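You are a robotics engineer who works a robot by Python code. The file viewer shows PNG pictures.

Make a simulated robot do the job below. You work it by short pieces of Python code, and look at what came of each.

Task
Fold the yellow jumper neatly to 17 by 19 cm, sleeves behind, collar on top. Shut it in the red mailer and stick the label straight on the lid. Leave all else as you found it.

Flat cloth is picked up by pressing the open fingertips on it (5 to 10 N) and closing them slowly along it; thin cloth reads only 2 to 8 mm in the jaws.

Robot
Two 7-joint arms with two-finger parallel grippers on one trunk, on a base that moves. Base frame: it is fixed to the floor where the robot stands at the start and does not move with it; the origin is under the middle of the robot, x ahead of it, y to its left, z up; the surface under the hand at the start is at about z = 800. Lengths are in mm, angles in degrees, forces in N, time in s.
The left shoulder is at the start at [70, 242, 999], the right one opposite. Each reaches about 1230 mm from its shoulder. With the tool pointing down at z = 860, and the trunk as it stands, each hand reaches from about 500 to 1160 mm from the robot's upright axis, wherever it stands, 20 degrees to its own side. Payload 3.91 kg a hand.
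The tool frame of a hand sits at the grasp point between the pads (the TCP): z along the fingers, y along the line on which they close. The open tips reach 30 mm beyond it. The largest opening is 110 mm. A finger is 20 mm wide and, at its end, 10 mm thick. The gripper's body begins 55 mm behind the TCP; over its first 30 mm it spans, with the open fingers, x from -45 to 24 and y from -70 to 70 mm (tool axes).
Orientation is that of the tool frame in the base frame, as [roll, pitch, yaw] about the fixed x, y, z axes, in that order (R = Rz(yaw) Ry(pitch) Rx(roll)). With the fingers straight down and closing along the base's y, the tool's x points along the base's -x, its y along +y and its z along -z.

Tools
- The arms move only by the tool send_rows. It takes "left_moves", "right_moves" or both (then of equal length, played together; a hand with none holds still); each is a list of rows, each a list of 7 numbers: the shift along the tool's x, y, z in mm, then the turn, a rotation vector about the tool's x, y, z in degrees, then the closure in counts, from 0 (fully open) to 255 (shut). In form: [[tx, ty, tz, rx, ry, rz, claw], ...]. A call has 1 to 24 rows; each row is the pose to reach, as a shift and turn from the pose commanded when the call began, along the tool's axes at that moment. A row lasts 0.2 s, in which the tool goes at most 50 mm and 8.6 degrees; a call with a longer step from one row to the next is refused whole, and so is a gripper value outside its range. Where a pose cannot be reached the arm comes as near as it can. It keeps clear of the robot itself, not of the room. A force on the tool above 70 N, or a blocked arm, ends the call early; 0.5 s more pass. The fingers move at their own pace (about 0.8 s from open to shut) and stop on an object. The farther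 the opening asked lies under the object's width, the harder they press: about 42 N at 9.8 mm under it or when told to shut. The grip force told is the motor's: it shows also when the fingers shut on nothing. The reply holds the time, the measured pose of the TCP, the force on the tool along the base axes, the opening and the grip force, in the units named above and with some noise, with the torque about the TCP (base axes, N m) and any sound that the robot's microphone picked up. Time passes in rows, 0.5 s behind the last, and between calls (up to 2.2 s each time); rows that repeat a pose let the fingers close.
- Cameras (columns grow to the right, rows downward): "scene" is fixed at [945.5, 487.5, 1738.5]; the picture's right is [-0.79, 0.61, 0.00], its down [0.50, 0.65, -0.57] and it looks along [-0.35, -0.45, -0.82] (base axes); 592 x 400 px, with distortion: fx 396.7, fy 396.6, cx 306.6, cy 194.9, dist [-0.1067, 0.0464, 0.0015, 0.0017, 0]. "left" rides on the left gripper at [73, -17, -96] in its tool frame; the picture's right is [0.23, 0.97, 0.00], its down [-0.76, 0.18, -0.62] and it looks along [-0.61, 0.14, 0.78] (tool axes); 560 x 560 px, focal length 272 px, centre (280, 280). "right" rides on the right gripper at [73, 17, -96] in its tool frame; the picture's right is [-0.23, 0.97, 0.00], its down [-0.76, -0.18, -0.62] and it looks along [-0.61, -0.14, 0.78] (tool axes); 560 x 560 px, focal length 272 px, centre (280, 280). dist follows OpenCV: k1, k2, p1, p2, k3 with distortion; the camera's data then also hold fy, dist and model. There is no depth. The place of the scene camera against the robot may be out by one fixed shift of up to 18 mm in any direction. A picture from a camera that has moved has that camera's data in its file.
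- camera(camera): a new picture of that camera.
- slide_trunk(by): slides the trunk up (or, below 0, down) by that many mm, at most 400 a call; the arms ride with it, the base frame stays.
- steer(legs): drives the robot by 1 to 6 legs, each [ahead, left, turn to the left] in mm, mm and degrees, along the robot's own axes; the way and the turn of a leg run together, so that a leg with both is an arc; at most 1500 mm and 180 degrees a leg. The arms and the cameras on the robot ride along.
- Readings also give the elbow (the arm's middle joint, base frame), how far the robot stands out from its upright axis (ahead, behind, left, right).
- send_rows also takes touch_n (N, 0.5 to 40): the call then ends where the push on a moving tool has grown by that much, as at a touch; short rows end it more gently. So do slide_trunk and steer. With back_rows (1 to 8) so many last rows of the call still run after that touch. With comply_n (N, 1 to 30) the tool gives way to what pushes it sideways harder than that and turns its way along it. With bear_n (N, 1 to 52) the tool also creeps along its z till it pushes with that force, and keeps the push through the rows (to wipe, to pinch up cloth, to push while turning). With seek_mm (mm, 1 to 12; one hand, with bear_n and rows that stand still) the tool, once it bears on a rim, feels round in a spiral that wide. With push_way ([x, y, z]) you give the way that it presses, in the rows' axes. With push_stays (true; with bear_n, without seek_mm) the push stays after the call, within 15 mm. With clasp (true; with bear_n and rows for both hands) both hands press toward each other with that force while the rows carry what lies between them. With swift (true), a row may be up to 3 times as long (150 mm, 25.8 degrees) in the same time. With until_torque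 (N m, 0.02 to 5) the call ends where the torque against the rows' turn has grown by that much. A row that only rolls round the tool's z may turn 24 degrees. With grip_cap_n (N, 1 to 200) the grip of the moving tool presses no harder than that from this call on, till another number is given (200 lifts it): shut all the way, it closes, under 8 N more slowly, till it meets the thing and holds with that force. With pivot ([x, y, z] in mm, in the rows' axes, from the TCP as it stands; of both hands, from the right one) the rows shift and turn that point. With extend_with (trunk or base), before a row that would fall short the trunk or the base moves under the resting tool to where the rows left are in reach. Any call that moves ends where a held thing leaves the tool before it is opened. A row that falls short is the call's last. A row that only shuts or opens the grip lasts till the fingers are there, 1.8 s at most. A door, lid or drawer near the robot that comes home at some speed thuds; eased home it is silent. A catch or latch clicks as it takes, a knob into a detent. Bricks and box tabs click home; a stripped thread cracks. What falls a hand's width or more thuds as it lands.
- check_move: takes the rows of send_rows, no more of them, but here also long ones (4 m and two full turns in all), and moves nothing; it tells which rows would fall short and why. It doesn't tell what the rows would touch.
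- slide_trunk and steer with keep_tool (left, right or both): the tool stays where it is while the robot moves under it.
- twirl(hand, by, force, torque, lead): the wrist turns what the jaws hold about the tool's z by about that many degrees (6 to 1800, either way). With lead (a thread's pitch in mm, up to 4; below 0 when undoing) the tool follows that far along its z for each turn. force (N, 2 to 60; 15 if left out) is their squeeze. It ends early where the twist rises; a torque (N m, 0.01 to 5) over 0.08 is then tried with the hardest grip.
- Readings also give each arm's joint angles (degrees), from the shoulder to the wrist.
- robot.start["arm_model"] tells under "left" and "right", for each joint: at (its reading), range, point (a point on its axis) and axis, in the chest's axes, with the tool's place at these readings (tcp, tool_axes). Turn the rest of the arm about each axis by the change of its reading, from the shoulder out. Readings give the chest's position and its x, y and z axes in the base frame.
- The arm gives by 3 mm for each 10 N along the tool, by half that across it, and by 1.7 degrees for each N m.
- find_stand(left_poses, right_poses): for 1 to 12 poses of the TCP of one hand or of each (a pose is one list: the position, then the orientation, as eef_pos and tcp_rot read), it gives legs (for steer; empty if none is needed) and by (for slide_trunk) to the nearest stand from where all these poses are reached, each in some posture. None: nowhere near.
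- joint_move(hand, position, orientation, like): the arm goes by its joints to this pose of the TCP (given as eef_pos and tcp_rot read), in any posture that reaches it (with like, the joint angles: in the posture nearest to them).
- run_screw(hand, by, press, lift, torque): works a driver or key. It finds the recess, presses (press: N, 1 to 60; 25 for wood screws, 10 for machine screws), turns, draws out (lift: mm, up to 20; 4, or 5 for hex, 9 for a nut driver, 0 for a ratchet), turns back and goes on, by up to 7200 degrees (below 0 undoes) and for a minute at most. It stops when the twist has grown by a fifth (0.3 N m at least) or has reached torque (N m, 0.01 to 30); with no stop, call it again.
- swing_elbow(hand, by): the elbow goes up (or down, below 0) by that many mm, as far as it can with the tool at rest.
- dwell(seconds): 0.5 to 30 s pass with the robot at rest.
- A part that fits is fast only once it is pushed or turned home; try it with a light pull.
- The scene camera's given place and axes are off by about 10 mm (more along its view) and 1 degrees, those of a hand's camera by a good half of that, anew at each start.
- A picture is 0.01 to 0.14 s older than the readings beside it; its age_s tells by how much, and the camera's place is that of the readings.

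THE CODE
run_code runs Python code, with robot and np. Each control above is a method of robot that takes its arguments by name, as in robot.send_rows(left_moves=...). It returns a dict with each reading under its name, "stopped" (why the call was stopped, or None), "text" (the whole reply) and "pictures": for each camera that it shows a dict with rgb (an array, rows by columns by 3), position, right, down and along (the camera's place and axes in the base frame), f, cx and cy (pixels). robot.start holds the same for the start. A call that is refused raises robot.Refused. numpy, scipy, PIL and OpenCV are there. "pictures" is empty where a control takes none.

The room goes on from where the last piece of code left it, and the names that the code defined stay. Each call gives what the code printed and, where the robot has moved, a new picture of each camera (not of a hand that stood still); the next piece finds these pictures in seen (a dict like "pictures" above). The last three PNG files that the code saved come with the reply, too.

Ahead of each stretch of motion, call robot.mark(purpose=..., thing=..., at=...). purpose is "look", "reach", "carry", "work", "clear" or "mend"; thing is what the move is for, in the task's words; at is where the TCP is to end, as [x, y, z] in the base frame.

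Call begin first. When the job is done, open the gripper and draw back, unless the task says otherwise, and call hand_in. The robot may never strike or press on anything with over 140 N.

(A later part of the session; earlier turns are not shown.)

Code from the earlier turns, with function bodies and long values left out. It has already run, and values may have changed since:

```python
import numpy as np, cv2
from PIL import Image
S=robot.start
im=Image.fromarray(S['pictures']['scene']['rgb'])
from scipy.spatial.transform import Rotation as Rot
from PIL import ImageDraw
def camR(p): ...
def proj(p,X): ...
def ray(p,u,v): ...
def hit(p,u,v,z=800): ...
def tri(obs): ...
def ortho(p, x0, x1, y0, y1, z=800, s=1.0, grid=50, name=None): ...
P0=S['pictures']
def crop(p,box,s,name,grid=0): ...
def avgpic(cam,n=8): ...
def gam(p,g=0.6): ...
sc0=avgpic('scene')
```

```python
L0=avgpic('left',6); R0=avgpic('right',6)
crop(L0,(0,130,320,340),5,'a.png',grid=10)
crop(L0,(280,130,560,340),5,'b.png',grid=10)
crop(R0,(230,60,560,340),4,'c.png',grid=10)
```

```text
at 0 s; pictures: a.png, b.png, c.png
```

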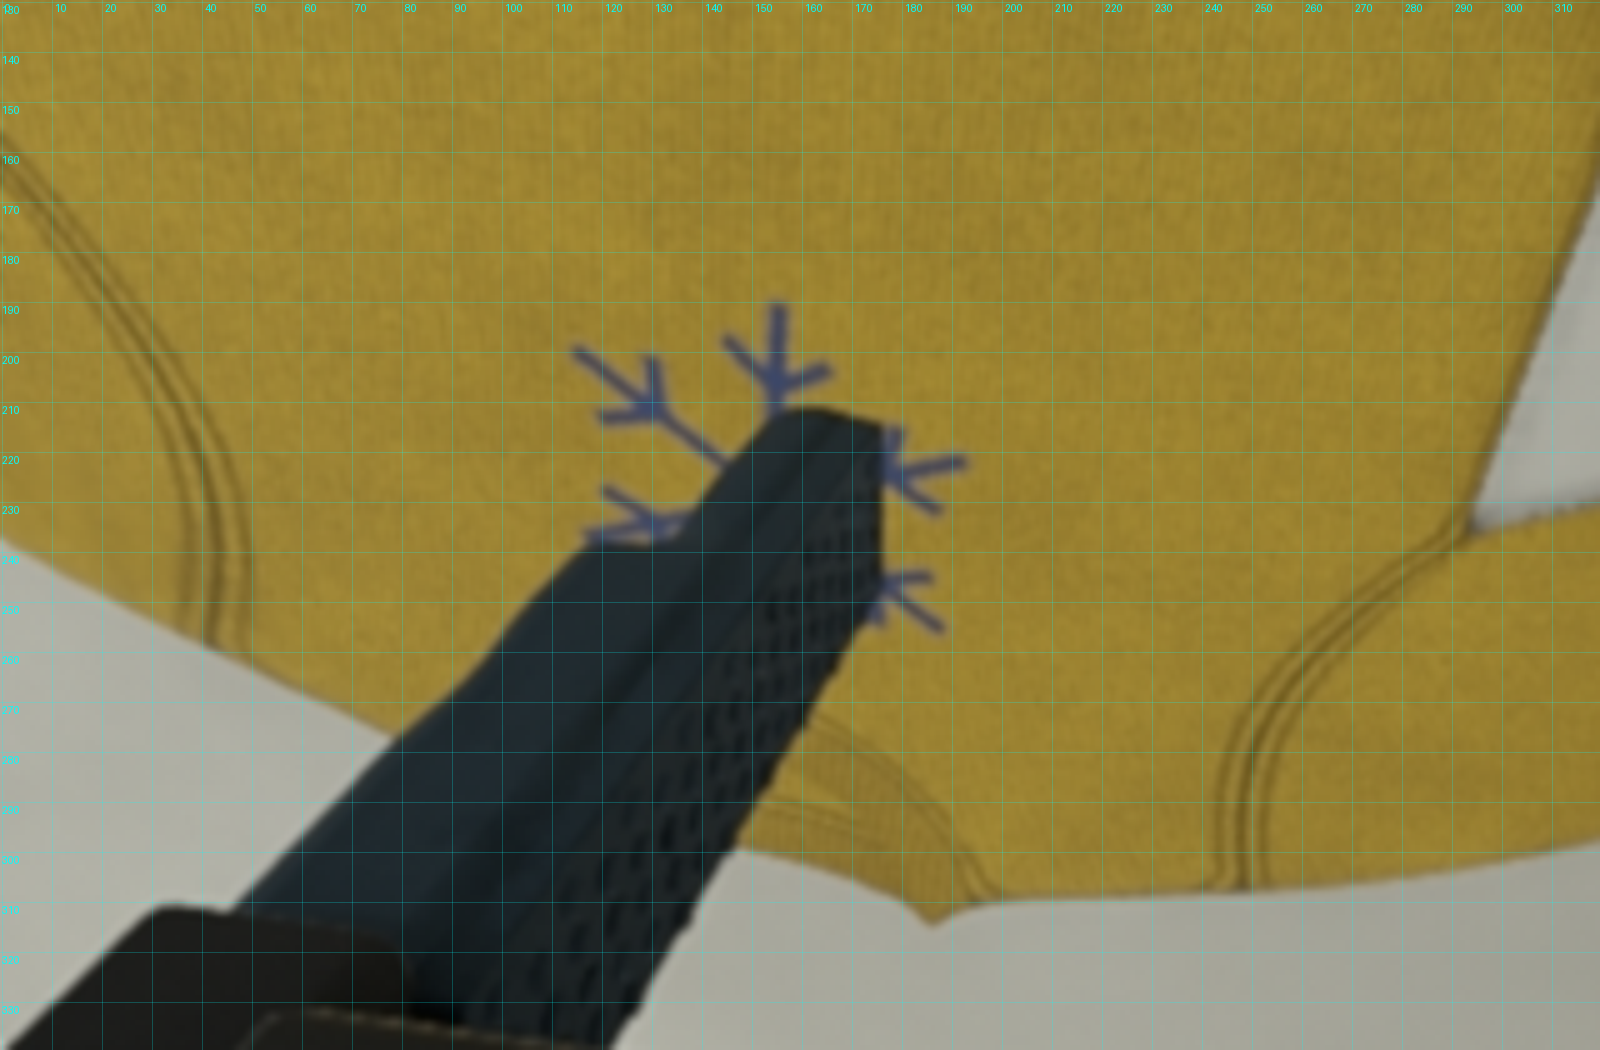

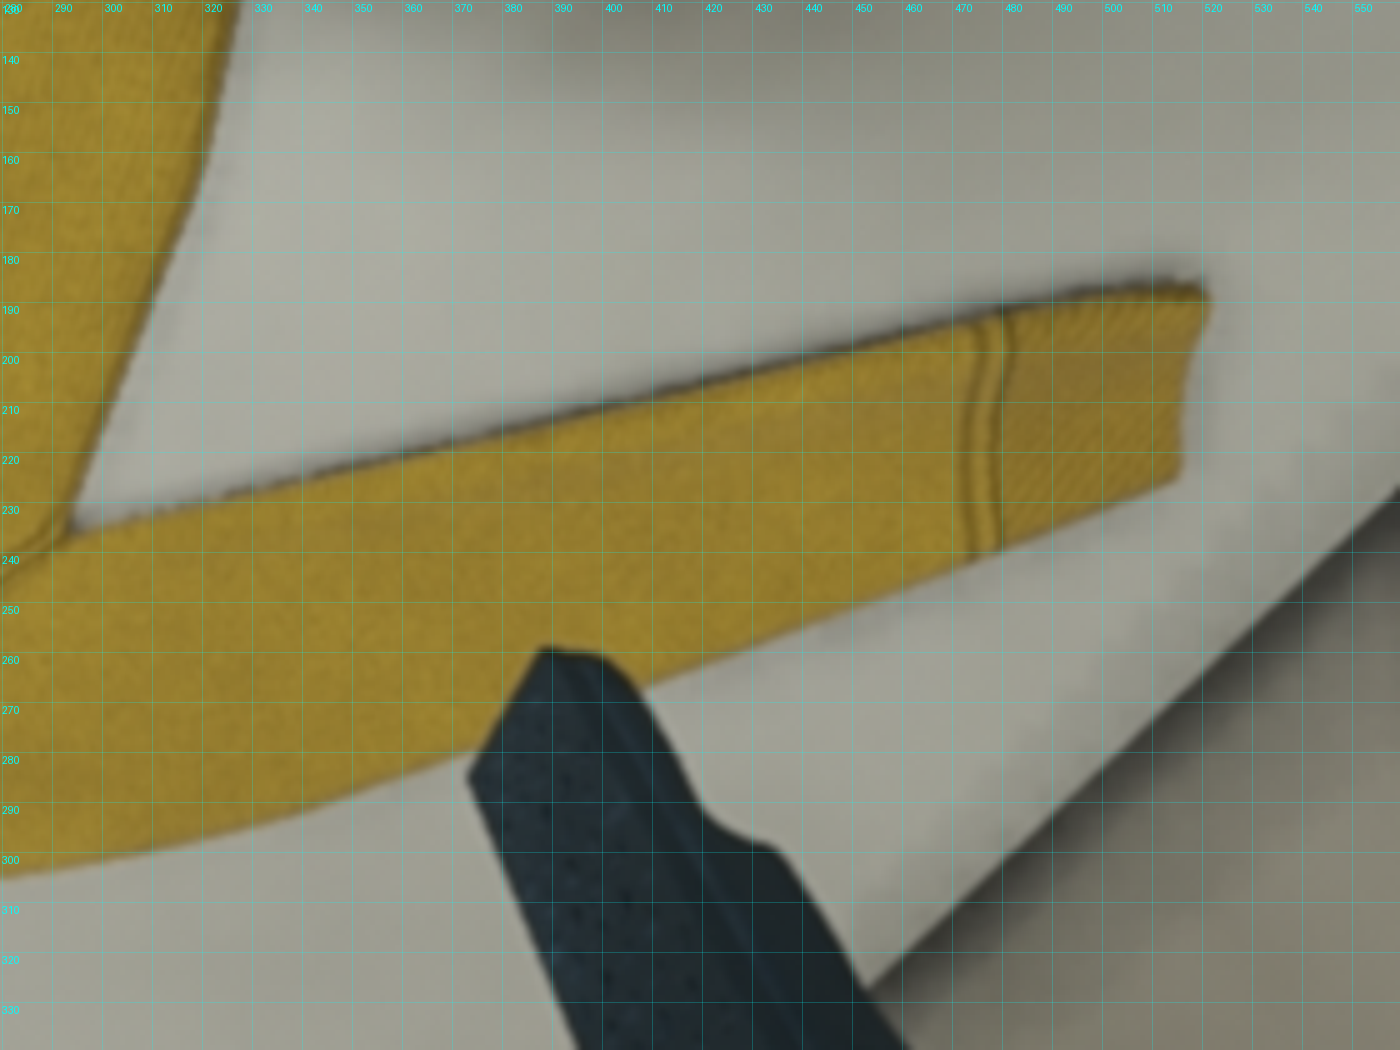

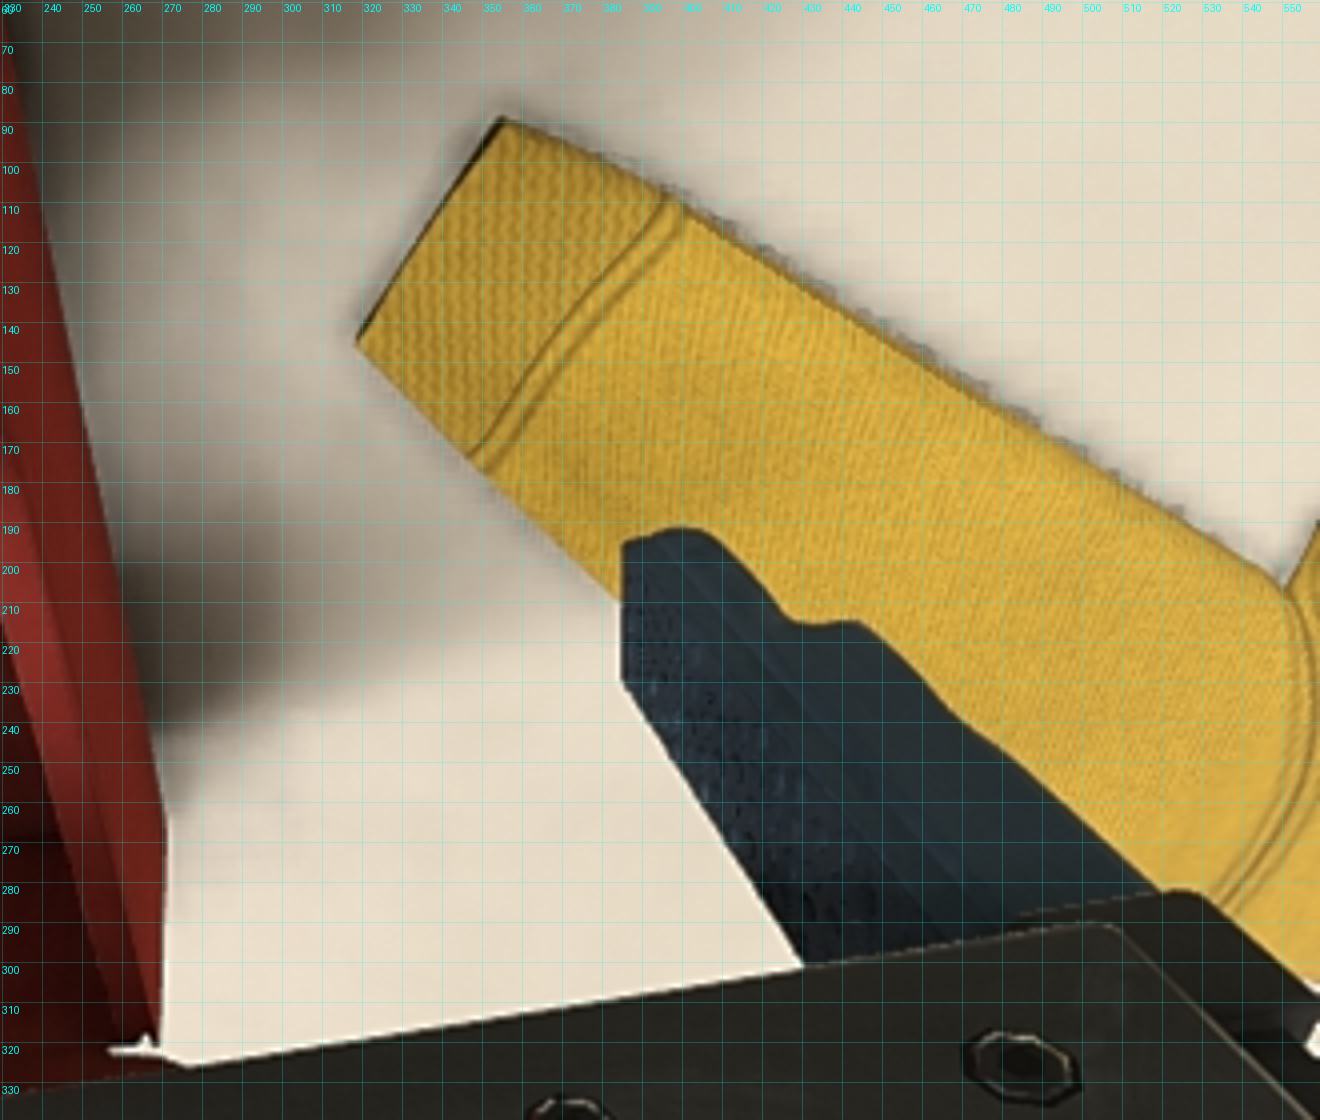

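```python
def TR(r,h): return np.array(r[h+'_eef_pos'],float), Rot.from_euler('xyz',r[h+'_tcp_rot'],degrees=True).as_matrix()
for h,p in (('left',L0),('right',R0)):
    t,R=TR(S,h)
    for sy in (1,-1):
        for sx in (1,-1):
            print(h,sx,sy,np.round(proj(p,t+R@np.array([10*sx,55*sy,30]))[0],1), np.round(proj(sc0,t+R@np.array([10*sx,55*sy,30]))[0],1))
    print(R.T@(p['position']-t))
corrL=[((155.3,189.5),(337.8,344.8)),((113.7,199),(319.3,335)),((193,221.7),(339.6,366.1)),((188.3,255.7),(321.8,378.5)),((116,237),(301.9,346.4)),((41.5,259),(258.2,328.3))]
corrR=[((354.5,89),(299.5,210.8)),((318.5,145),(283.3,209.6)),((551,208),(299.2,293.2)),((270.7,264),(235,214))]
for (a,b) in corrL: print(np.round(hit(L0,*a,z=804),1),np.round(hit(sc0,*b,z=804),1),np.round(hit(L0,*a,z=804)-hit(sc0,*b,z=804),1))
for (a,b) in corrR: print(np.round(hit(R0,*a,z=804),1),np.round(hit(sc0,*b,z=804),1),np.round(hit(R0,*a,z=804)-hit(sc0,*b,z=804),1))
crop(gam(R0),(0,0,300,380),4,'c.png',grid=10)
```

```text
left 1 1 [382.  246.6] [439.3 385.8]
left -1 1 [366.3 275.3] [431.8 393.1]
left 1 -1 [170.7 202. ] [397.6 338.5]
left -1 -1 [171.4 237.8] [390.1 345. ]
[ 72.46604514 -16.         -95.07366776]
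right 1 1 [386.9 201.3] [290.4 189.4]
right -1 1 [386.4 237.1] [283.9 193.4]
right 1 -1 [175.7 246.3] [265.6 162.2]
right -1 -1 [191.6 275.1] [259.3 165.8]
[ 71.86622059  16.63386328 -95.20389136]
[751.2 372.4 804. ] [751.1 351.5 804. ] [ 0.1 21.   0. ]
[771.8 328.8 804. ] [770.8 308.  804. ] [ 1.1 20.8  0. ]
[779.6 411.9 804. ] [778.1 390.1 804. ] [ 1.6 21.8  0. ]
[827.5 407.7 804. ] [826.  386.3 804. ] [ 1.5 21.4  0. ]
[819.9 324.8 804. ] [818.6 304.1 804. ] [ 1.3 20.7  0. ]
[873.5 230.6 804. ] [875.1 208.9 804. ] [-1.6 21.7  0. ]
[595.2  23.5 804. ] [601.8   7.3 804. ] [-6.7 16.2  0. ]
[628.  -9. 804.] [635.3 -23.4 804. ] [-7.3 14.4  0. ]
[736.9 206.8 804. ] [746.4 198.1 804. ] [-9.5  8.7  0. ]
[739.4 -79.8 804. ] [750.6 -93.5 804. ] [-11.2  13.6  -0. ]
at 0 s; pictures: c.png
```

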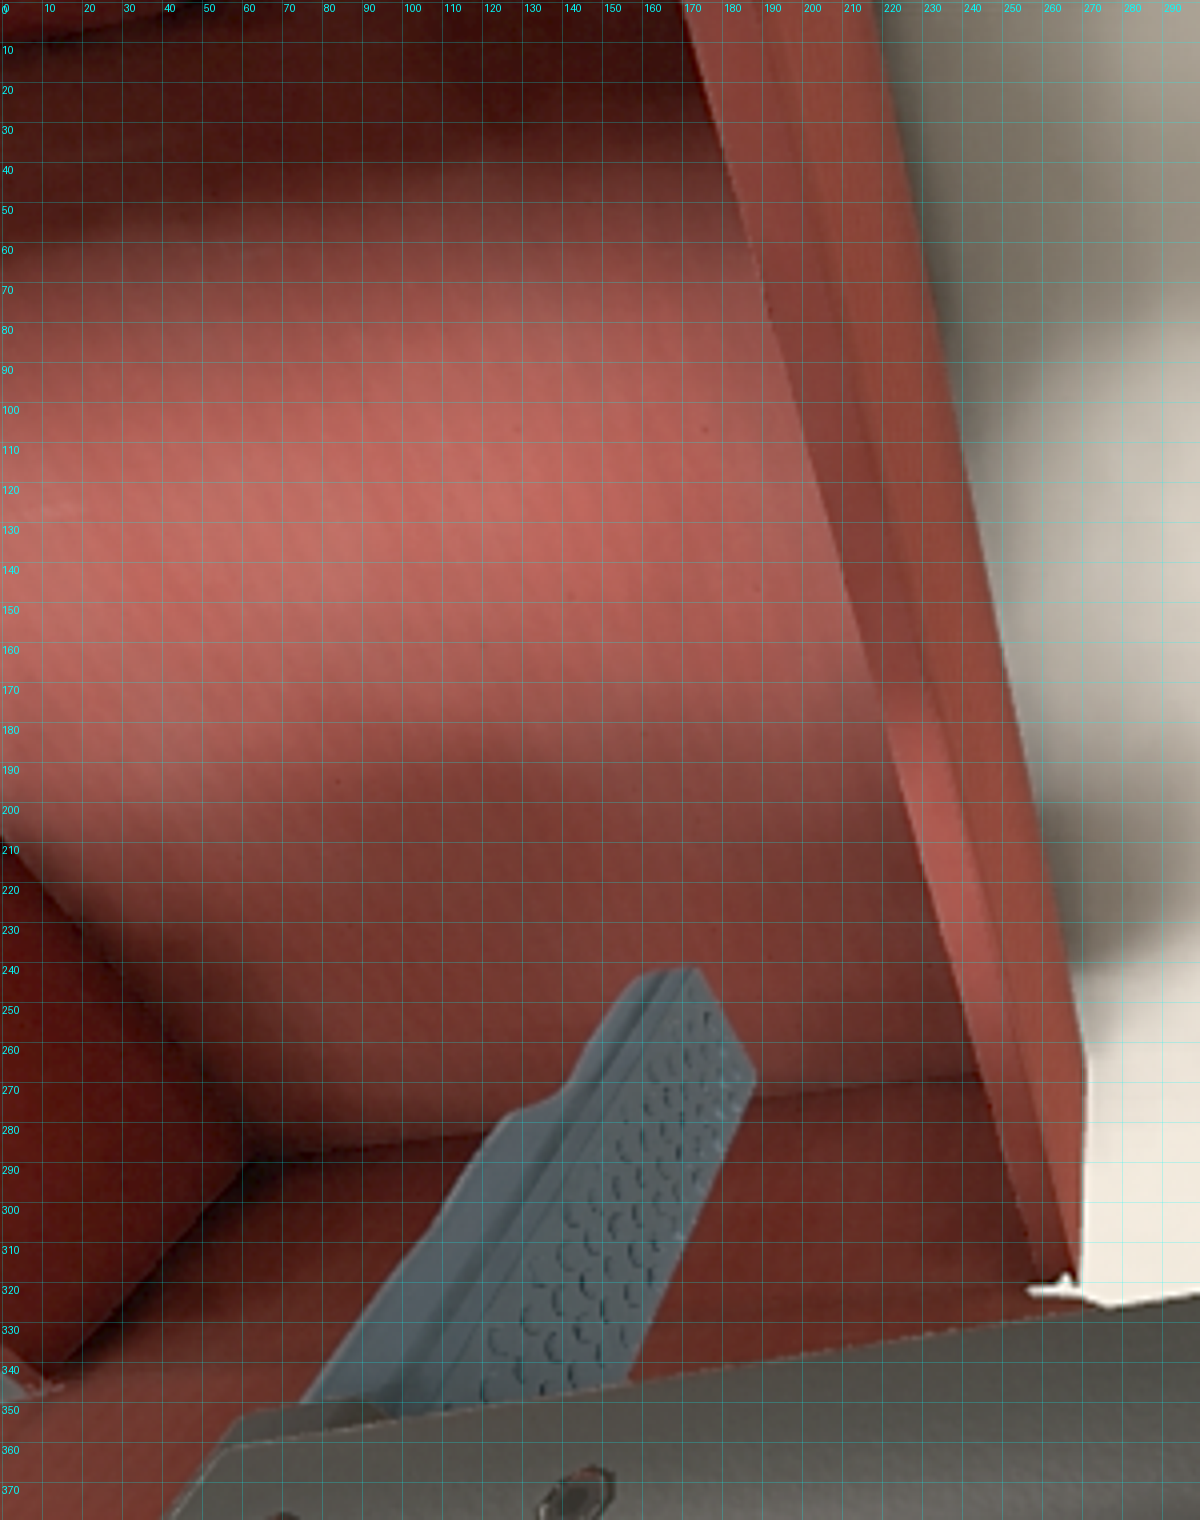

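```python
from scipy.optimize import least_squares
CAL={k:np.zeros(6) for k in ('scene','left','right')}
def corr(p,cam,c=None):
    c=CAL[cam] if c is None else c
    R=camR(p); q=dict(p)
    q['position']=np.array(p['position'])+R.T@c[:3]
    R2=Rot.from_rotvec(np.radians(c[3:])).as_matrix()@R
    q['right'],q['down'],q['along']=R2
    return q
OBS=[]  # (cam,pic,name,u,v,sigma)
KNOWN=[] # (cam,pic,X,u,v,sigma)
PTS={} # name -> (init, zprior or None)
def addobs(name,z,*o):
    for cam,p,u,v in o: OBS.append((cam,p,name,u,v,0.5 if cam=='scene' else 1.0))
    if name not in PTS: PTS[name]=(hit(o[0][1],o[0][2],o[0][3],800+(z or 0)),z)
for i,(a,b) in enumerate(corrL): addobs('L%d'%i,4,('left',L0,*a),('scene',sc0,*b))
for i,(a,b) in enumerate(corrR): addobs('R%d'%i,4 if i<3 else 0,('right',R0,*a),('scene',sc0,*b))
TIPS=[]
for h,p,l in (('left',L0,[(1,1,387.5,259),(-1,1,373,285),(1,-1,176,215),(-1,-1,176,246)]),('right',R0,[(1,1,385.5,195),(-1,1,385,229),(1,-1,173,241.5),(-1,-1,188.3,268.5)])):
    t,R=TR(S,h)
    for sx,sy,u,v in l: TIPS.append((h,p,t,R,sx,sy,55,u,v))
ZT=[800.,3.]
def BA(verbose=True):
    names=list(PTS)
    def unpack(x):
        return {k:x[6*i:6*i+6] for i,k in enumerate(CAL)},x[18],x[19:22],{n:x[22+3*i:25+3*i] for i,n in enumerate(names)}
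    def res(x):
        C,zt,tp,X=unpack(x); r=[]
        r+=list(C['scene']/[12,12,15,1,1,1])+list(C['left']/[4,4,5,.6,.6,.6])+list(C['right']/[4,4,5,.6,.6,.6])
        r+=[(zt-ZT[0])/ZT[1],(tp[0]-9)/1,(tp[1])/1,(tp[2]-30)/1]
        for n in names:
            if PTS[n][1] is not None: r.append((X[n][2]-zt-PTS[n][1])/1.5)
        cache={}
        def cc(p,cam):
            if id(p) not in cache: cache[id(p)]=corr(p,cam,C[cam])
            return cache[id(p)]
        for cam,p,n,u,v,s in OBS: r+=list((proj(cc(p,cam),X[n])[0]-[u,v])/s)
        for cam,p,Xk,u,v,s in KNOWN: r+=list((proj(cc(p,cam),Xk)[0]-[u,v])/s)
        for cam,p,t,R,sx,sy,g,u,v in TIPS: r+=list((proj(cc(p,cam),t+R@np.array([tp[0]*sx,(g+tp[1])*sy,tp[2]]))[0]-[u,v])/1.2)
        return np.array(r)
    x0=np.concatenate([CAL[k] for k in CAL]+[[ZT[0],9,0,30]]+[PTS[n][0] for n in names])
    s=least_squares(res,x0,loss='soft_l1',f_scale=2)
    C,zt,tp,X=unpack(s.x)
    for k in C: CAL[k]=C[k].copy()
    if verbose:
        print('cost',s.cost,'zt',zt,'tip',tp); [print(k,np.round(CAL[k],2)) for k in CAL]
        for cam,p,n,u,v,sg in OBS:
            e=proj(corr(p,cam),X[n])[0]-[u,v]
            if np.abs(e).max()>1.5*sg: print('res',cam,n,np.round(e,1))
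    return X
X=BA()
for n in X: print(n,np.round(X[n],1))
sc=corr(sc0,'scene'); Lc=corr(L0,'left'); Rc=corr(R0,'right')
for n,(u,v) in dict(BLb=(235,214),BRb=(196.5,153),FLb=(306.5,177)).items(): print(n,np.round(hit(sc,u,v,800),1))
for z in (860,870,880,890): print(z,np.round(hit(sc,306.7,158.5,z),1),np.round(hit(Rc,269,321,z),1))
for n,(u,v) in dict(hemR=(371.8,257.5),neckR=(259.8,369),pitR=(299.2,293.2),shR=(258.2,328.3),flake=(320.5,356)).items(): print(n,np.round(hit(sc,u,v,803),1))
for n,(u,v) in dict(neckL=(186,314.5),pitL=(294,236),shL=(249,307),cuffLi=(521,187),cuffLo=(515.5,225)).items(): print(n,np.round(hit(Lc,u,v,803),1))
```

```text
cost 3.8512986515179444 zt 798.8272435748909 tip [ 9.16608052  0.30843428 29.81827233]
scene [ 5.46  1.42 -7.27  0.43 -0.37  0.08]
left [-1.69 -5.5   0.27 -0.02  0.41  0.41]
right [ 0.04  3.47  0.37  0.01 -0.4  -0.15]
L0 [748.  367.7 802.6]
L1 [768.2 324.2 803. ]
L2 [775.6 406.9 802.9]
L3 [823.6 402.8 802.7]
L4 [816.3 320.2 803. ]
L5 [872.3 224.4 802.3]
R0 [598.7  25.1 803.4]
R1 [632.1  -7.3 802.6]
R2 [743.4 213.7 802.3]
R3 [747.1 -79.4 799. ]
BLb [747.  -78.5 800. ]
BRb [ 725.5 -342.6  800. ]
FLb [509.9 -59.  800. ]
860 [496.6 -75.9 860. ] [778.  -87.9 860. ]
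870 [501.6 -69.5 870. ] [767.7 -85.  870. ]
880 [506.7 -63.  880. ] [757.3 -82.1 880. ]
890 [511.8 -56.6 890. ] [747.  -79.2 890. ]
hemR [535.7 252.3 803. ]
neckR [921.5 302.7 803. ]
pitR [743.5 214.2 803. ]
shR [872.7 224.7 803. ]
flake [795.6 363.1 803. ]
neckL [928.8 402.1 803. ]
pitL [766.9 521.7 803. ]
shL [892.1 489.2 803. ]
cuffLi [658.5 732.1 803. ]
cuffLo [696.  758.6 803. ]
at 0 s; pictures: none, as the robot has not moved
```

```python
ang=np.radians(-4.7); U=np.array([np.cos(ang),np.sin(ang),0]); V=np.array([-np.sin(ang),np.cos(ang),0]); Z=np.array([0,0,1.])
B0=np.array([736.25,-210.55,800]) # middle of back wall foot
def hitplane(p,u,v,P,n):
    r=ray(p,u,v); return p['position']+r*((P-p['position'])@n)/(r@n)
def bx(X): d=X-B0; return np.round([d@U,d@V,d[2]],1)
for vv in (-132,-125,-118): print(vv,bx(hitplane(sc,170.7,72,B0+vv*V,V)))
pts=dict(farnotch=(170.7,72),farwingtop=(164,66),farwingbot=(172,92),farhinge=(190,133),fareartip=(165,48),a=(199,96),b=(203,104),c=(210.5,130),d=(230.5,165),e=(236.5,195),f=(231,198))
for th in (0,5,8,10,15):
    t=np.radians(th); n=U*np.cos(t)+Z*np.sin(t); w=-U*np.sin(t)+Z*np.cos(t); H=B0+Z*88
    print(th,{k:(int((hitplane(sc,*uv,H,n)-H)@V),int((hitplane(sc,*uv,H,n)-H)@w)) for k,uv in pts.items()})
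print([m for m in dir(robot) if not m.startswith('_')])
```

```text
-132 [  -2.3 -132.   313.1]
-125 [  -1.  -125.   318.3]
-118 [ 2.000e-01 -1.180e+02  3.234e+02]
0 {'farnotch': (-119, 234), 'farwingtop': (-185, 210), 'farwingbot': (-197, 113), 'farhinge': (-129, 5), 'fareartip': (-94, 318), 'a': (99, 319), 'b': (114, 308), 'c': (118, 237), 'd': (204, 207), 'e': (194, 83), 'f': (136, -1)}
5 {'farnotch': (-203, 172), 'farwingtop': (-266, 153), 'farwingbot': (-239, 79), 'farhinge': (-131, 3), 'fareartip': (-209, 243), 'a': (11, 243), 'b': (31, 234), 'c': (56, 174), 'd': (159, 151), 'e': (176, 57), 'f': (137, -1)}
8 {'farnotch': (-235, 149), 'farwingtop': (-296, 132), 'farwingbot': (-254, 67), 'farhinge': (-132, 3), 'fareartip': (-256, 214), 'a': (-24, 214), 'b': (-1, 206), 'c': (33, 151), 'd': (141, 130), 'e': (170, 48), 'f': (137, 0)}
10 {'farnotch': (-253, 137), 'farwingtop': (-312, 121), 'farwingbot': (-262, 61), 'farhinge': (-132, 2), 'fareartip': (-281, 198), 'a': (-43, 198), 'b': (-19, 190), 'c': (20, 139), 'd': (132, 119), 'e': (167, 44), 'f': (137, 0)}
15 {'farnotch': (-286, 114), 'farwingtop': (-343, 101), 'farwingbot': (-277, 50), 'farhinge': (-133, 2), 'fareartip': (-331, 168), 'a': (-81, 168), 'b': (-55, 161), 'c': (-3, 116), 'd': (115, 99), 'e': (161, 36), 'f': (137, 0)}
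['Refused', 'start']
at 0 s; pictures: none, as the robot has not moved
```

```python
for uv in [(520,80),(592,137),(516,397),(570,352),(405,5)]: print(uv,np.round(hit(sc,*uv,0)))
AM=S['arm_model']
def fk(h,q,chest=None):
    m=AM[h]; R=np.eye(3); t=np.zeros(3); pts=[]
    for i in range(7):
        a=np.array(m['axis'][i]);a=a/np.linalg.norm(a); p=np.array(m['point'][i])
        pts.append(R@p+t)
        Ri=Rot.from_rotvec(a*np.radians(q[i]-m['at'][i])).as_matrix()
        t=R@(p-Ri@p)+t; R=R@Ri
    tcp=R@np.array(m['tcp'])+t; Rt=R@np.array(m['tool_axes']).T
    pts=np.array(pts)
    if chest is not None:
        c,A=chest; pts=pts@A+c; tcp=tcp@A+c; Rt=A.T@Rt
    return tcp,Rt,pts
def chest_of(r): return np.array(r['chest position']),np.array(r['chest axes'])
for h in ('left','right'): print(np.round(fk(h,S[h+'_joint angles'],chest_of(S))[0]),np.round(fk(h,S[h+'_joint angles'],chest_of(S))[2]))
def down(yaw,tilt=0,tdir=None):
    R=Rot.from_euler('xyz',[180,0,yaw],degrees=True).as_matrix()
    if tilt: # lean the fingers toward horizontal direction tdir
        ax=np.cross(-Z,tdir); ax/=np.linalg.norm(ax); R=Rot.from_rotvec(ax*np.radians(tilt)).as_matrix()@R
    return R
def eul(R): return list(Rot.from_matrix(R).as_euler('xyz',degrees=True))
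def ik(h,p,R,q0,chest,elbow_z=None,w=0.02):
    rg=np.array(AM[h]['range'])
    def res(q):
        t,Rt,pts=fk(h,q,chest)
        r=list(t-p)+list(np.degrees(Rot.from_matrix(Rt@R.T).as_rotvec())*3)+list((q-q0)*w)
        if elbow_z is not None: r.append((pts[3][2]-elbow_z)*0.2)
        return r
    s=least_squares(res,np.clip(q0,rg[:,0]+.1,rg[:,1]-.1),bounds=(rg[:,0],rg[:,1]))
    t,Rt,pts=fk(h,s.x,chest); return s.x,np.linalg.norm(t-p),pts
N0=np.array([925.1,352.4,800])
def J(u,v,z=0): return N0+u*U+v*V+z*Z
for dz in (0,200):
    ch=(np.array([0,450,998+dz]),np.array([U,V,Z]))
    for h,sg in (('left',1),('right',-1)):
        q=np.array(S[h+'_joint angles'])
        for P in (J(-55,125*sg,30),J(-55,125*sg,430),J(-350,125*sg,30),J(-30,200*sg,30)):
            q,e,pts=ik(h,P,down(85.3),q,ch); print(dz,h,np.round(P),np.round(q),round(e,1),np.round(pts[3]))
```

```text
(520, 80) [-1552.  -300.     0.]
(592, 137) [-1469.   299.     0.]
(516, 397) [144. 875.   0.]
(570, 352) [-193.  918.   -0.]
(405, 5) [-1587. -1442.     0.]
[686. 489. 996.] [[  70.  156.  999.]
 [  70.  242.  999.]
 [ 117.  395. 1027.]
 [ 260.  740. 1101.]
 [ 409.  680. 1134.]
 [ 685.  488. 1186.]
 [ 685.  488. 1131.]]
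[631. -47. 970.] [[  70. -156.  999.]
 [  70. -243.  999.]
 [ 199. -338. 1022.]
 [ 521. -531. 1086.]
 [ 580. -380. 1115.]
 [ 629.  -47. 1160.]
 [ 629.  -47. 1105.]]
0 left [881. 481. 830.] [  99.   30. -102.   84.   99.  -83.  -37.] 0.0 [ 581.  879. 1073.]
0 left [ 881.  481. 1230.] [ 119.   22.  -94.   63.  112. -108.  -46.] 0.0 [ 545.  811. 1250.]
0 left [587. 506. 830.] [ 101.   44. -101.  126.   95.  -83.   -9.] 0.0 [ 516.  997. 1080.]
0 left [912. 554. 830.] [  97.   34. -100.   81.   97.  -85.  -44.] 0.0 [ 567.  916. 1057.]
0 right [860. 232. 830.] [ 92.  33. -92.  85. -88.  90. -39.] 0.0 [ 489. -104. 1020.]
0 right [ 860.  232. 1230.] [114.  24. -84.  64. -76. 114. -46.] 0.0 [ 486.  -26. 1211.]
0 right [566. 256. 830.] [ 93.  49. -91. 127. -87.  90. -12.] 0.0 [ 391. -213. 1021.]
0 right [879. 156. 830.] [ 92.  37. -92.  81. -88.  90. -46.] 0.0 [ 469. -132. 1017.]
200 left [881. 481. 830.] [  88.   27. -108.   80.   92.  -71.  -37.] 0.0 [ 593.  859. 1179.]
200 left [ 881.  481. 1230.] [110.  28. -98.  78. 107. -95. -40.] 0.0 [ 564.  865. 1366.]
200 left [587. 506. 830.] [  87.   42. -109.  123.   77.  -74.   -7.] 0.0 [ 533.  981. 1168.]
200 left [912. 554. 830.] [  85.   32. -102.   77.   89.  -75.  -44.] 0.0 [ 575.  901. 1152.]
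200 right [860. 232. 830.] [ 80.  32. -94.  81. -97.  80. -40.] 0.0 [ 490.  -91. 1114.]
200 right [ 860.  232. 1230.] [101.  31. -85.  79. -82. 103. -40.] 0.0 [ 491.  -84. 1301.]
200 right [566. 256. 830.] [  76.   48.  -96.  124. -107.   82.  -12.] 0.0 [ 388. -204. 1102.]
200 right [879. 156. 830.] [ 78.  35. -91.  78. -98.  81. -47.] 0.0 [ 469. -119. 1106.]
at 0 s; pictures: none, as the robot has not moved
```

```python
from scipy.interpolate import PchipInterpolator
ST=dict(S); GAP={'left':110.,'right':110.}; LOG=[]
def upd(r,show=True):
    global ST
    ST=dict(ST); ST.update({k:v for k,v in r.items()}); LOG.append(r)
    if show:
        print('t',r.get('t'),'stopped:',r.get('stopped'))
        for h in ('left','right'):
            if h+'_eef_pos' in r: print(' ',h,r[h+'_eef_pos'],r[h+'_tcp_rot'],'F',r[h+'_contact_force'],'gap',r[h+'_finger_gap'],r[h+'_gripper_force'],'q',np.round(r[h+'_joint angles']).astype(int).tolist(),'elb',r[h+'_elbow'])
        ex=[l for l in r['text'].split('\n') if not l.startswith(('t:','left_','right_','trunk travel','stands out','chest '))]
        print('  ',' | '.join(ex))
    return r
def cnt(g): return float(np.clip(255*(1-g/110.),0,255))
def pose(h): return TR(ST,h)
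def mkrows(h,keys,start=None):
    # keys: (row, pos, R, gap); None keeps the former value
    p0,R0_=start if start is not None else pose(h)
    ks=[0];P=[p0];Q=[np.zeros(3)];G=[GAP[h]]
    for n,p,R,g in keys:
        ks.append(n);P.append(P[-1] if p is None else np.array(p,float))
        Q.append(Q[-1] if R is None else Rot.from_matrix(R0_.T@R).as_rotvec(degrees=True)); G.append(G[-1] if g is None else g)
    n=np.arange(1,ks[-1]+1)
    f=lambda Y: PchipInterpolator(ks,np.array(Y),axis=0)(n)
    P,Q,G=f(P),f(Q),f(G)
    return [[*map(float,R0_.T@(p-p0)),*map(float,q),round(cnt(g))] for p,q,g in zip(P,Q,G)],float(G[-1])
def steps(rows):
    a=np.vstack([np.zeros(6),np.array(rows)[:,:6]]); R=Rot.from_rotvec(a[:,3:],degrees=True)
    return round(np.linalg.norm(np.diff(a[:,:3],axis=0),axis=1).max(),1),round(np.degrees((R[:-1].inv()*R[1:]).magnitude()).max(),1)
def go(left=None,right=None,check=False,show=True,**kw):
    a={};g={}
    for h,k in (('left',left),('right',right)):
        if k is not None: a[h+'_moves'],g[h]=mkrows(h,k)
    if check:
        print({k:steps(v) for k,v in a.items()}); print(robot.check_move(**a)['text']); return
    r=robot.send_rows(**a,**kw); GAP.update(g); return upd(r,show)
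def pic(cam,n=4): return corr(avgpic(cam,n),cam)
robot.mark(purpose='reach',thing='yellow jumper',at=[640,230,963])
upd(robot.steer(legs=[[0,270,0]],keep_tool='left'))
upd(robot.steer(legs=[[0,200,0]],keep_tool='both'))
```

```text
t 4.0 stopped: stopped in leg 1: the robot was blocked (the scanner: something stands in an arm's way); the commanded pose is now the measured one
  left [694.7, 491.2, 989.3] [-179.9, -0.1, 180.0] F [0.0, 0.1, -0.4] gap 110.0 0.0 q [121, 66, -107, 109, 105, -97, 41] elb [289.0, 788.1, 1116.0]
  right [639.5, 18.1, 963.2] [-179.8, -0.1, 180.0] F [0.1, 0.0, 0.2] gap 110.0 0.1 q [100, 36, -84, 116, -77, 98, -98] elb [521.0, -467.0, 1086.0]
   the left forearm leant on something, up to 21 N | robot x, y, heading: [1.1, 63.7, 0.0] | stops so far: 1 | stopped in leg 1: the robot was blocked (the scanner: something stands in an arm's way); the commanded pose is now the measured one
t 5.7 stopped: stopped in leg 1: the robot was blocked (the scanner: something stands in an arm's way); the commanded pose is now the measured one
  left [694.7, 491.2, 989.4] [-179.9, -0.1, 180.0] F [-0.1, -0.1, -0.4] gap 110.0 0.0 q [121, 66, -107, 109, 105, -97, 41] elb [289.0, 788.1, 1116.0]
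  right [639.5, 18.0, 963.3] [-179.8, -0.1, 180.0] F [0.1, 0.1, 0.1] gap 110.0 0.1 q [100, 36, -84, 116, -77, 98, -98] elb [521.0, -467.0, 1086.0]
   the left forearm leant on something, up to 5 N | robot x, y, heading: [1.1, 63.7, 0.0] | stops so far: 2 | stopped in leg 1: the robot was blocked (the scanner: something stands in an arm's way); the commanded pose is now the measured one
at 6 s; pictures: scene, right
```

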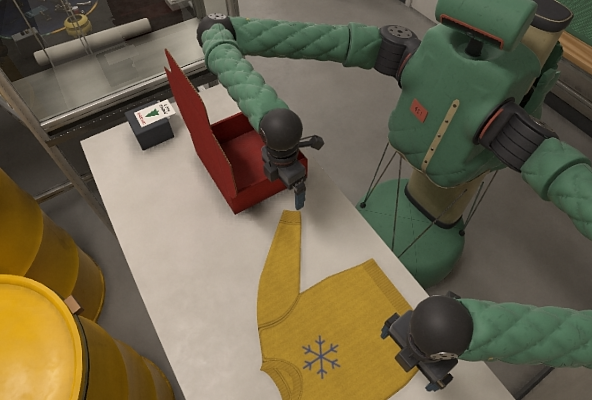

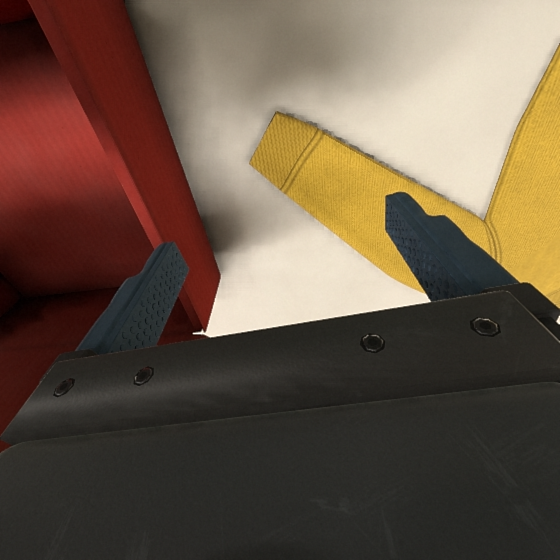

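```python
s1=pic('scene'); L1=pic('left'); R1raw=avgpic('right',4)
crop(gam(s1),(440,270,592,400),7,'a.png',grid=10)
for uv in [(452,327),(560,227),(500,283)]: print('table left edge',np.round(hit(L1,*uv,800)))
print(ST['chest position'],ST['chest axes'],ST['left_joint angles'])
def jac(h,q,ch):
    t0,R0_,_=fk(h,q,ch); Jm=np.zeros((6,7))
    for i in range(7):
        d=np.array(q,float); d[i]+=0.01; t,R,_=fk(h,d,ch)
        Jm[:3,i]=(t-t0)/0.01; Jm[3:,i]=Rot.from_matrix(R@R0_.T).as_rotvec(degrees=True)/0.01*5
    return Jm
def track(h,q,ch,p,R):
    q=np.array(q,float); rg=np.array(AM[h]['range'])
    for it in range(60):
        t,Rt,pts=fk(h,q,ch); e=np.r_[p-t,Rot.from_matrix(R@Rt.T).as_rotvec(degrees=True)*5]
        n=np.linalg.norm(e)
        if n<0.3: break
        if n>25: e*=25/n
        Jm=jac(h,q,ch); q=np.clip(q+Jm.T@np.linalg.solve(Jm@Jm.T+0.05*np.eye(6),e),rg[:,0],rg[:,1])
    return q,n,fk(h,q,ch)[2]
t0,Rt0,_=fk('left',S['left_joint angles'],chest_of(S))
print(np.round(track('left',S['left_joint angles'],chest_of(ST),t0,Rt0)[0],1))
def wallgap(P): return 887-0.083*P[0]-P[1]
# swivel options
for dz in (0,150,300):
  for by in (64,):
    ch=(np.array([8.7,by,998+dz]),np.eye(3))
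    for P in (J(-55,125,30),J(-55,125,400),J(-350,125,30)):
        out=[]
        for ez in (-250,-150,0,150,300):
            wz=P[2]+190; mid=(998+dz+wz)/2
            q,e,pts=ik('left',P,down(85.3),np.array(ST['left_joint angles']),ch,elbow_z=mid+ez)
            out.append((int(pts[3][2]),int(wallgap(pts[3])),int(q[0]),int(q[2]),int(q[5]),round(e)))
        print(dz,np.round(P),out)
```

```text
table left edge [864. 796. 800.]
table left edge [687. 812. 800.]
table left edge [773. 805. 800.]
[8.9, 65.7, 998.3] [[1.0, -0.0003, -0.0088], [0.0003, 1.0, -0.0019], [0.0088, 0.0019, 1.0]] [120.6, 66.5, -106.8, 108.6, 104.6, -96.8, 41.2]
[ 120.7   66.5 -107.   108.7  104.6  -96.7   41.2]
0 [881. 481. 830.] [(810, 207, 58, -36, -114, 2), (859, 180, 65, -48, -110, 0), (1009, 144, 90, -89, -91, 0), (1158, 181, 116, -131, -72, 0), (1222, 223, 124, -146, -63, 2)]
0 [ 881.  481. 1200.] [(1125, 195, 105, -72, -114, 7), (1146, 200, 108, -78, -114, 4), (1194, 209, 116, -93, -112, 0), (1343, 280, 140, -142, -92, 0), (1357, 292, 141, -146, -90, 2)]
0 [587. 506. 830.] [(802, 84, 29, -15, -114, 2), (859, 63, 36, -26, -109, 0), (1009, 41, 93, -91, -91, 0), (1128, 57, 141, -146, -77, 1), (1142, 64, 140, -146, -77, 7)]
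150 [881. 481. 830.] [(834, 284, 43, -20, -114, 0), (934, 194, 54, -46, -101, 0), (1084, 151, 78, -87, -83, 0), (1233, 184, 104, -130, -63, 0), (1297, 226, 113, -146, -54, 2)]
150 [ 881.  481. 1200.] [(1146, 176, 85, -56, -114, 5), (1168, 176, 89, -62, -114, 2), (1269, 167, 107, -92, -103, 0), (1418, 218, 131, -135, -84, 0), (1461, 252, 136, -146, -78, 2)]
150 [587. 506. 830.] [(834, 141, 12, -8, -113, 0), (934, 83, 18, -22, -101, 0), (1084, 45, 59, -71, -83, 0), (1233, 57, 123, -145, -64, 0), (1246, 64, 124, -146, -64, 4)]
300 [881. 481. 830.] [(910, 355, 34, -10, -106, 0), (1009, 232, 44, -42, -93, 0), (1159, 176, 68, -86, -74, 0), (1308, 212, 93, -132, -53, 0), (1357, 248, 100, -146, -45, 3)]
300 [ 881.  481. 1200.] [(1169, 189, 66, -42, -114, 3), (1194, 182, 70, -48, -114, 0), (1344, 147, 96, -90, -94, 0), (1493, 187, 121, -132, -76, 0), (1552, 228, 128, -146, -68, 2)]
300 [587. 506. 830.] [(909, 201, 2, -7, -105, 0), (1009, 120, 8, -22, -93, 0), (1159, 61, 40, -65, -75, 0), (1308, 66, 98, -134, -55, 0), (1351, 82, 107, -146, -49, 2)]
at 6 s; pictures: a.png
```

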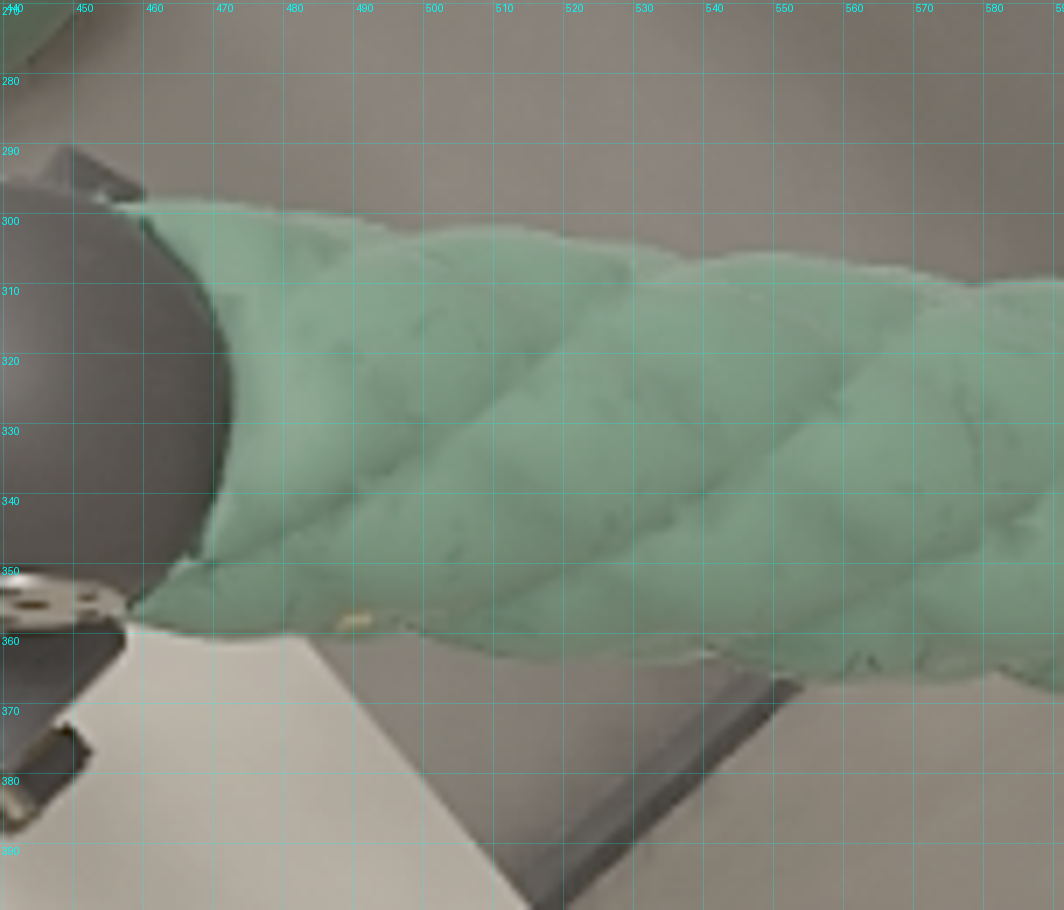

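```python
def swing(h,q,ch,dz):
    q=np.array(q,float); t0,R0_,pts=fk(h,q,ch); z0=pts[3][2]; rg=np.array(AM[h]['range'])
    for it in range(600):
        n=np.linalg.svd(jac(h,q,ch))[2][-1]
        z=fk(h,q,ch)[2][3][2]; g=(fk(h,q+n*0.1,ch)[2][3][2]-z)/0.1
        if abs(z-z0-dz)<3 or abs(g)<0.1: break
        q2=q+n*np.sign(g)*np.sign(z0+dz-z)*1.0
        if (q2<rg[:,0]+2).any() or (q2>rg[:,1]-2).any(): break
        q=track(h,q2,ch,t0,R0_)[0]
    return q
H0=B0+Z*88
LID=np.array([H0+V*v+Z*w for v in np.arange(-200,201,20) for w in np.arange(0,321,20) if (abs(v)<=120 or w<=215)])
def segd(A,B,P):
    d=B-A; t=np.clip((P-A)@d/(d@d),0,1); return np.linalg.norm(P-A-t[:,None]*d,axis=1).min()
def clear(h,q,ch):
    t,R,p=fk(h,q,ch)
    return dict(wall=int(min(wallgap(p[3]),wallgap(p[5]))),lid=int(min(segd(p[3],p[5],LID),segd(p[1],p[3],LID),segd(p[5],t,LID))),elb=np.round(p[3]).astype(int).tolist())
def show(tag,h,q,ch,e=0): print(tag,h,np.round(q).astype(int).tolist(),clear(h,q,ch),round(e,1))
def simto(h,q,ch,P,R,n=12):
    t0,R0_,_=fk(h,q,ch); rv=Rot.from_matrix(R0_.T@R).as_rotvec(); w=l=1e9
    for s in np.linspace(0,1,n+1)[1:]:
        q,e,_=track(h,q,ch,t0+(P-t0)*s,R0_@Rot.from_rotvec(rv*s).as_matrix()); c=clear(h,q,ch); w=min(w,c['wall']); l=min(l,c['lid'])
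    return q,e,(w,l)
def simch(h,q,ch,d,n=8):
    t0,R0_,_=fk(h,q,ch)
    for s in np.linspace(0,1,n+1)[1:]: q,e,_=track(h,q,(ch[0]+np.array(d)*s,ch[1]),t0,R0_)
    return q
ch=chest_of(ST); qq={h:np.array(ST[h+'_joint angles']) for h in ('left','right')}
qq['left'],e,m=simto('left',qq['left'],ch,J(-110,125,170),down(85.3)); show('fwd','left',qq['left'],ch,e); print(m)
qq['right'],e,m=simto('right',qq['right'],ch,np.array([640,200,970]),down(85.3)); show('fwd','right',qq['right'],ch,e); print(m)
d=np.array([0,0,350.])
for h in qq: qq[h]=simch(h,qq[h],ch,d)
ch=(ch[0]+d,ch[1])
for h in qq:
    show('trunk',h,qq[h],ch)
    for dz in (-200,-300,-400): show('swing%d'%dz,h,swing(h,qq[h],ch,dz),ch)
```

```text
fwd left [111, 55, -103, 89, 102, -94, -61] {'wall': 126, 'lid': 502, 'elb': [390, 728, 1114]} 0.1
(79, 498)
fwd right [107, 16, -91, 103, -73, 90, 2] {'wall': 633, 'lid': 142, 'elb': [577, -297, 1151]} 0.0
(633, 127)
trunk left [90, 54, -111, 88, 91, -69, -60] {'wall': 132, 'lid': 502, 'elb': [420, 720, 1337]} 0
swing-200 left [52, 50, -54, 88, 66, -94, -65] {'wall': 154, 'lid': 502, 'elb': [374, 702, 1139]} 0
swing-300 left [39, 40, -29, 88, 51, -107, -73] {'wall': 219, 'lid': 502, 'elb': [364, 638, 1038]} 0
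swing-400 left [35, 33, -18, 88, 40, -113, -79] {'wall': 268, 'lid': 502, 'elb': [365, 588, 992]} 0
trunk right [87, 14, -108, 102, -97, 73, 5] {'wall': 633, 'lid': 135, 'elb': [603, -275, 1314]} 0
swing-200 right [63, 16, -81, 102, -115, 97, -2] {'wall': 633, 'lid': 158, 'elb': [547, -290, 1117]} 0
swing-300 right [50, 12, -66, 102, -127, 109, -10] {'wall': 634, 'lid': 173, 'elb': [492, -257, 1017]} 0
swing-400 right [46, 10, -61, 102, -132, 113, -13] {'wall': 634, 'lid': 181, 'elb': [472, -240, 990]} 0
at 6 s; pictures: none, as the robot has not moved
```

```python
ch=chest_of(ST); qq={h:np.array(ST[h+'_joint angles']) for h in ('left','right')}
qq['left'],e,m=simto('left',qq['left'],ch,J(-130,125,150),down(85.3)); show('fwd','left',qq['left'],ch,e); print(m)
d=np.array([0,0,380.])
for h in qq: qq[h]=simch(h,qq[h],ch,d)
ch=(ch[0]+d,ch[1])
for h in qq: show('trunk',h,qq[h],ch)
qq['left']=swing('left',qq['left'],ch,-370); show('sw','left',qq['left'],ch)
qq['right']=swing('right',qq['right'],ch,-300); show('sw','right',qq['right'],ch)
d=np.array([0,190,0.]); qq['left']=simch('left',qq['left'],ch,d); ch=(ch[0]+d,ch[1])
for h in qq: show('drive',h,qq[h],ch)
for h,sg in (('left',1),('right',-1)):
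    q=qq[h]
    for tag,P,R in [('pre',J(-55,125*sg,90),down(85.3)),('grasp',J(-55,125*sg,30),down(85.3)),('lift',J(-20,125*sg,400),down(85.3,35,U)),('lay',J(-350,125*sg,35),down(85.3,30,U)),('up',J(-350,125*sg,150),down(130)),('cuff',J(-20,200*sg,30),down(175)),('cross',J(-60,-50*sg,40),down(175))]:
        q,e,m=simto(h,q,ch,P,R); show(tag,h,q,ch,e); print('    min',m)
```

```text
fwd left [111, 57, -104, 93, 101, -93, -60] {'wall': 115, 'lid': 501, 'elb': [375, 741, 1106]} 0.1
(78, 499)
trunk left [87, 54, -113, 89, 89, -65, -59] {'wall': 130, 'lid': 501, 'elb': [416, 722, 1350]} 0
trunk right [78, 35, -101, 114, -107, 78, -99] {'wall': 819, 'lid': 123, 'elb': [521, -460, 1272]} 0
sw left [29, 29, -13, 89, 34, -112, -83] {'wall': 298, 'lid': 501, 'elb': [336, 561, 982]} 0
sw right [36, 25, -51, 114, -133, 113, -118] {'wall': 819, 'lid': 123, 'elb': [384, -386, 988]} 0
drive left [32, 19, -21, 92, 30, -115, -71] {'wall': 199, 'lid': 501, 'elb': [371, 656, 958]} 0
drive right [36, 25, -51, 114, -133, 113, -118] {'wall': 629, 'lid': 219, 'elb': [384, -196, 988]} 0
pre left [37, 16, -24, 76, 27, -105, -75] {'wall': 225, 'lid': 508, 'elb': [412, 627, 980]} 0.1
    min (201, 501)
grasp left [35, 15, -25, 72, 26, -100, -77] {'wall': 233, 'lid': 509, 'elb': [402, 620, 969]} 0.0
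    min (226, 508)
lift left [45, 18, -19, 98, 23, -100, -72] {'wall': 194, 'lid': 528, 'elb': [459, 655, 1037]} 0.0
    min (194, 506)
lay left [-6, 28, -18, 122, 13, -78, -65] {'wall': 138, 'lid': 545, 'elb': [59, 744, 897]} 0.2
    min (138, 501)
up left [15, 35, -25, 122, 43, -115, -8] {'wall': 74, 'lid': 542, 'elb': [223, 794, 953]} 0.3
    min (74, 542)
cuff left [40, 17, -23, 63, 28, -96, 7] {'wall': 211, 'lid': 585, 'elb': [429, 640, 999]} 0.2
    min (83, 535)
cross left [36, 5, -30, 72, 21, -102, 22] {'wall': 329, 'lid': 336, 'elb': [414, 523, 961]} 0.3
    min (219, 336)
pre right [39, 4, -33, 75, -156, 106, -54] {'wall': 583, 'lid': 158, 'elb': [434, -10, 978]} 0.3
    min (583, 158)
grasp right [37, 4, -34, 70, -157, 100, -55] {'wall': 583, 'lid': 162, 'elb': [423, -7, 968]} 0.0
    min (583, 158)
lift right [51, 10, -37, 96, -164, 105, -48] {'wall': 583, 'lid': 176, 'elb': [508, -61, 1067]} 0.3
    min (583, 160)
lay right [45, 30, -88, 117, -164, 89, 2] {'wall': 583, 'lid': 311, 'elb': [414, -232, 1037]} 0.3
    min (583, 181)
up right [61, 31, -86, 118, -117, 91, -45] {'wall': 583, 'lid': 229, 'elb': [492, -239, 1147]} 0.0
    min (583, 229)
cuff right [66, 23, -89, 68, -108, 74, -128] {'wall': 658, 'lid': 29, 'elb': [537, -169, 1171]} 0.2
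    min (589, 29)
cross right [66, 2, -90, 55, -109, 76, -120] {'wall': 407, 'lid': 178, 'elb': [567, 31, 1162]} 0.0
    min (407, 42)
at 6 s; pictures: none, as the robot has not moved
```

```python
class Stop(Exception): pass
def ok(r):
    if r.get('stopped') or 'leant' in r['text']: raise Stop(r['text'])
    return r
P=J(-105,125,160)
robot.mark(purpose='reach',thing='yellow jumper',at=list(J(-55,125,30)))
p0,_=pose('left')
ok(go(left=[(4,p0+(P-p0)*np.array([.45,.5,.3]),down(160),100),(15,P,down(85.3),45)]))
```

```text
t 9.6 stopped: None
  left [829.9, 484.6, 961.5] [-179.9, 0.0, 85.5] F [0.2, 0.1, -0.2] gap 45.1 0.0 q [111, 56, -102, 90, 101, -94, -60] elb [387.0, 731.0, 1112.0]
  right [639.5, 18.0, 963.2] [-179.8, -0.1, 180.0] F [-0.2, 0.2, 0.1] gap 110.0 0.1 q [100, 36, -83, 116, -77, 98, -98] elb [521.0, -467.0, 1086.0]
   left joints allow a turn about the tool's z of: [110.0, -230.0] | the left forearm leant on something, up to 5 N | robot x, y, heading: [1.1, 63.7, 0.0] | stops so far: 2
Traceback (most recent call last):
  File "code13", line 9, in <module>
    ok(go(left=[(4,p0+(P-p0)*np.array([.45,.5,.3]),down(160),100),(15,P,down(85.3),45)]))
    ~~^^^^^^^^^^^^^^^^^^^^^^^^^^^^^^^^^^^^^^^^^^^^^^^^^^^^^^^^^^^^^^^^^^^^^^^^^^^^^^^^^^^
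  File "code13", line 4, in ok
    if r.get('stopped') or 'leant' in r['text']: raise Stop(r['text'])
                                                 ^^^^^^^^^^^^^^^^^^^^^
Stop: t: 9.6
left_eef_pos: [829.9, 484.6, 961.5]
left_tcp_rot: [-179.9, 0.0, 85.5]
left_contact_force: [0.2, 0.1, -0.2]
left_torque: [-0.02, 0.04, 0.0]
left_finger_gap: 45.1
left_gripper_force: 0.0
left_joint angles: [111.0, 55.5, -102.5, 90.4, 101.4, -94.5, -60.3]
left_elbow: [387.0, 731.0, 1112.0]
right_eef_pos: [639.5, 18.0, 963.2]
right_tcp_rot: [-179.8, -0.1, 180.0]
right_contact_force: [-0.2, 0.2, 0.1]
right_torque: [-0.02, -0.03, 0.0]
right_finger_gap: 110.0
right_gripper_force: 0.1
right_joint angles: [100.4, 36.0, -83.4, 116.3, -77.2, 97.5, -98.4]
right_elbow: [521.0, -467.0, 1086.0]
left joints allow a turn about the tool's z of: [110.0, -230.0]
the left forearm leant on something, up to 5 N
trunk travel left (down, up): [-444.0, 496.0]
robot x, y, heading: [1.1, 63.7, 0.0]
stands out: [890.0, 270.0, 760.0, 610.0]
chest position: [9.8, 65.7, 998.3]
chest axes: [[1.0, -0.0003, -0.0098], [0.0003, 1.0, -0.0019], [0.0098, 0.0019, 1.0]]
stops so far: 2
at 10 s; pictures: scene, left
```

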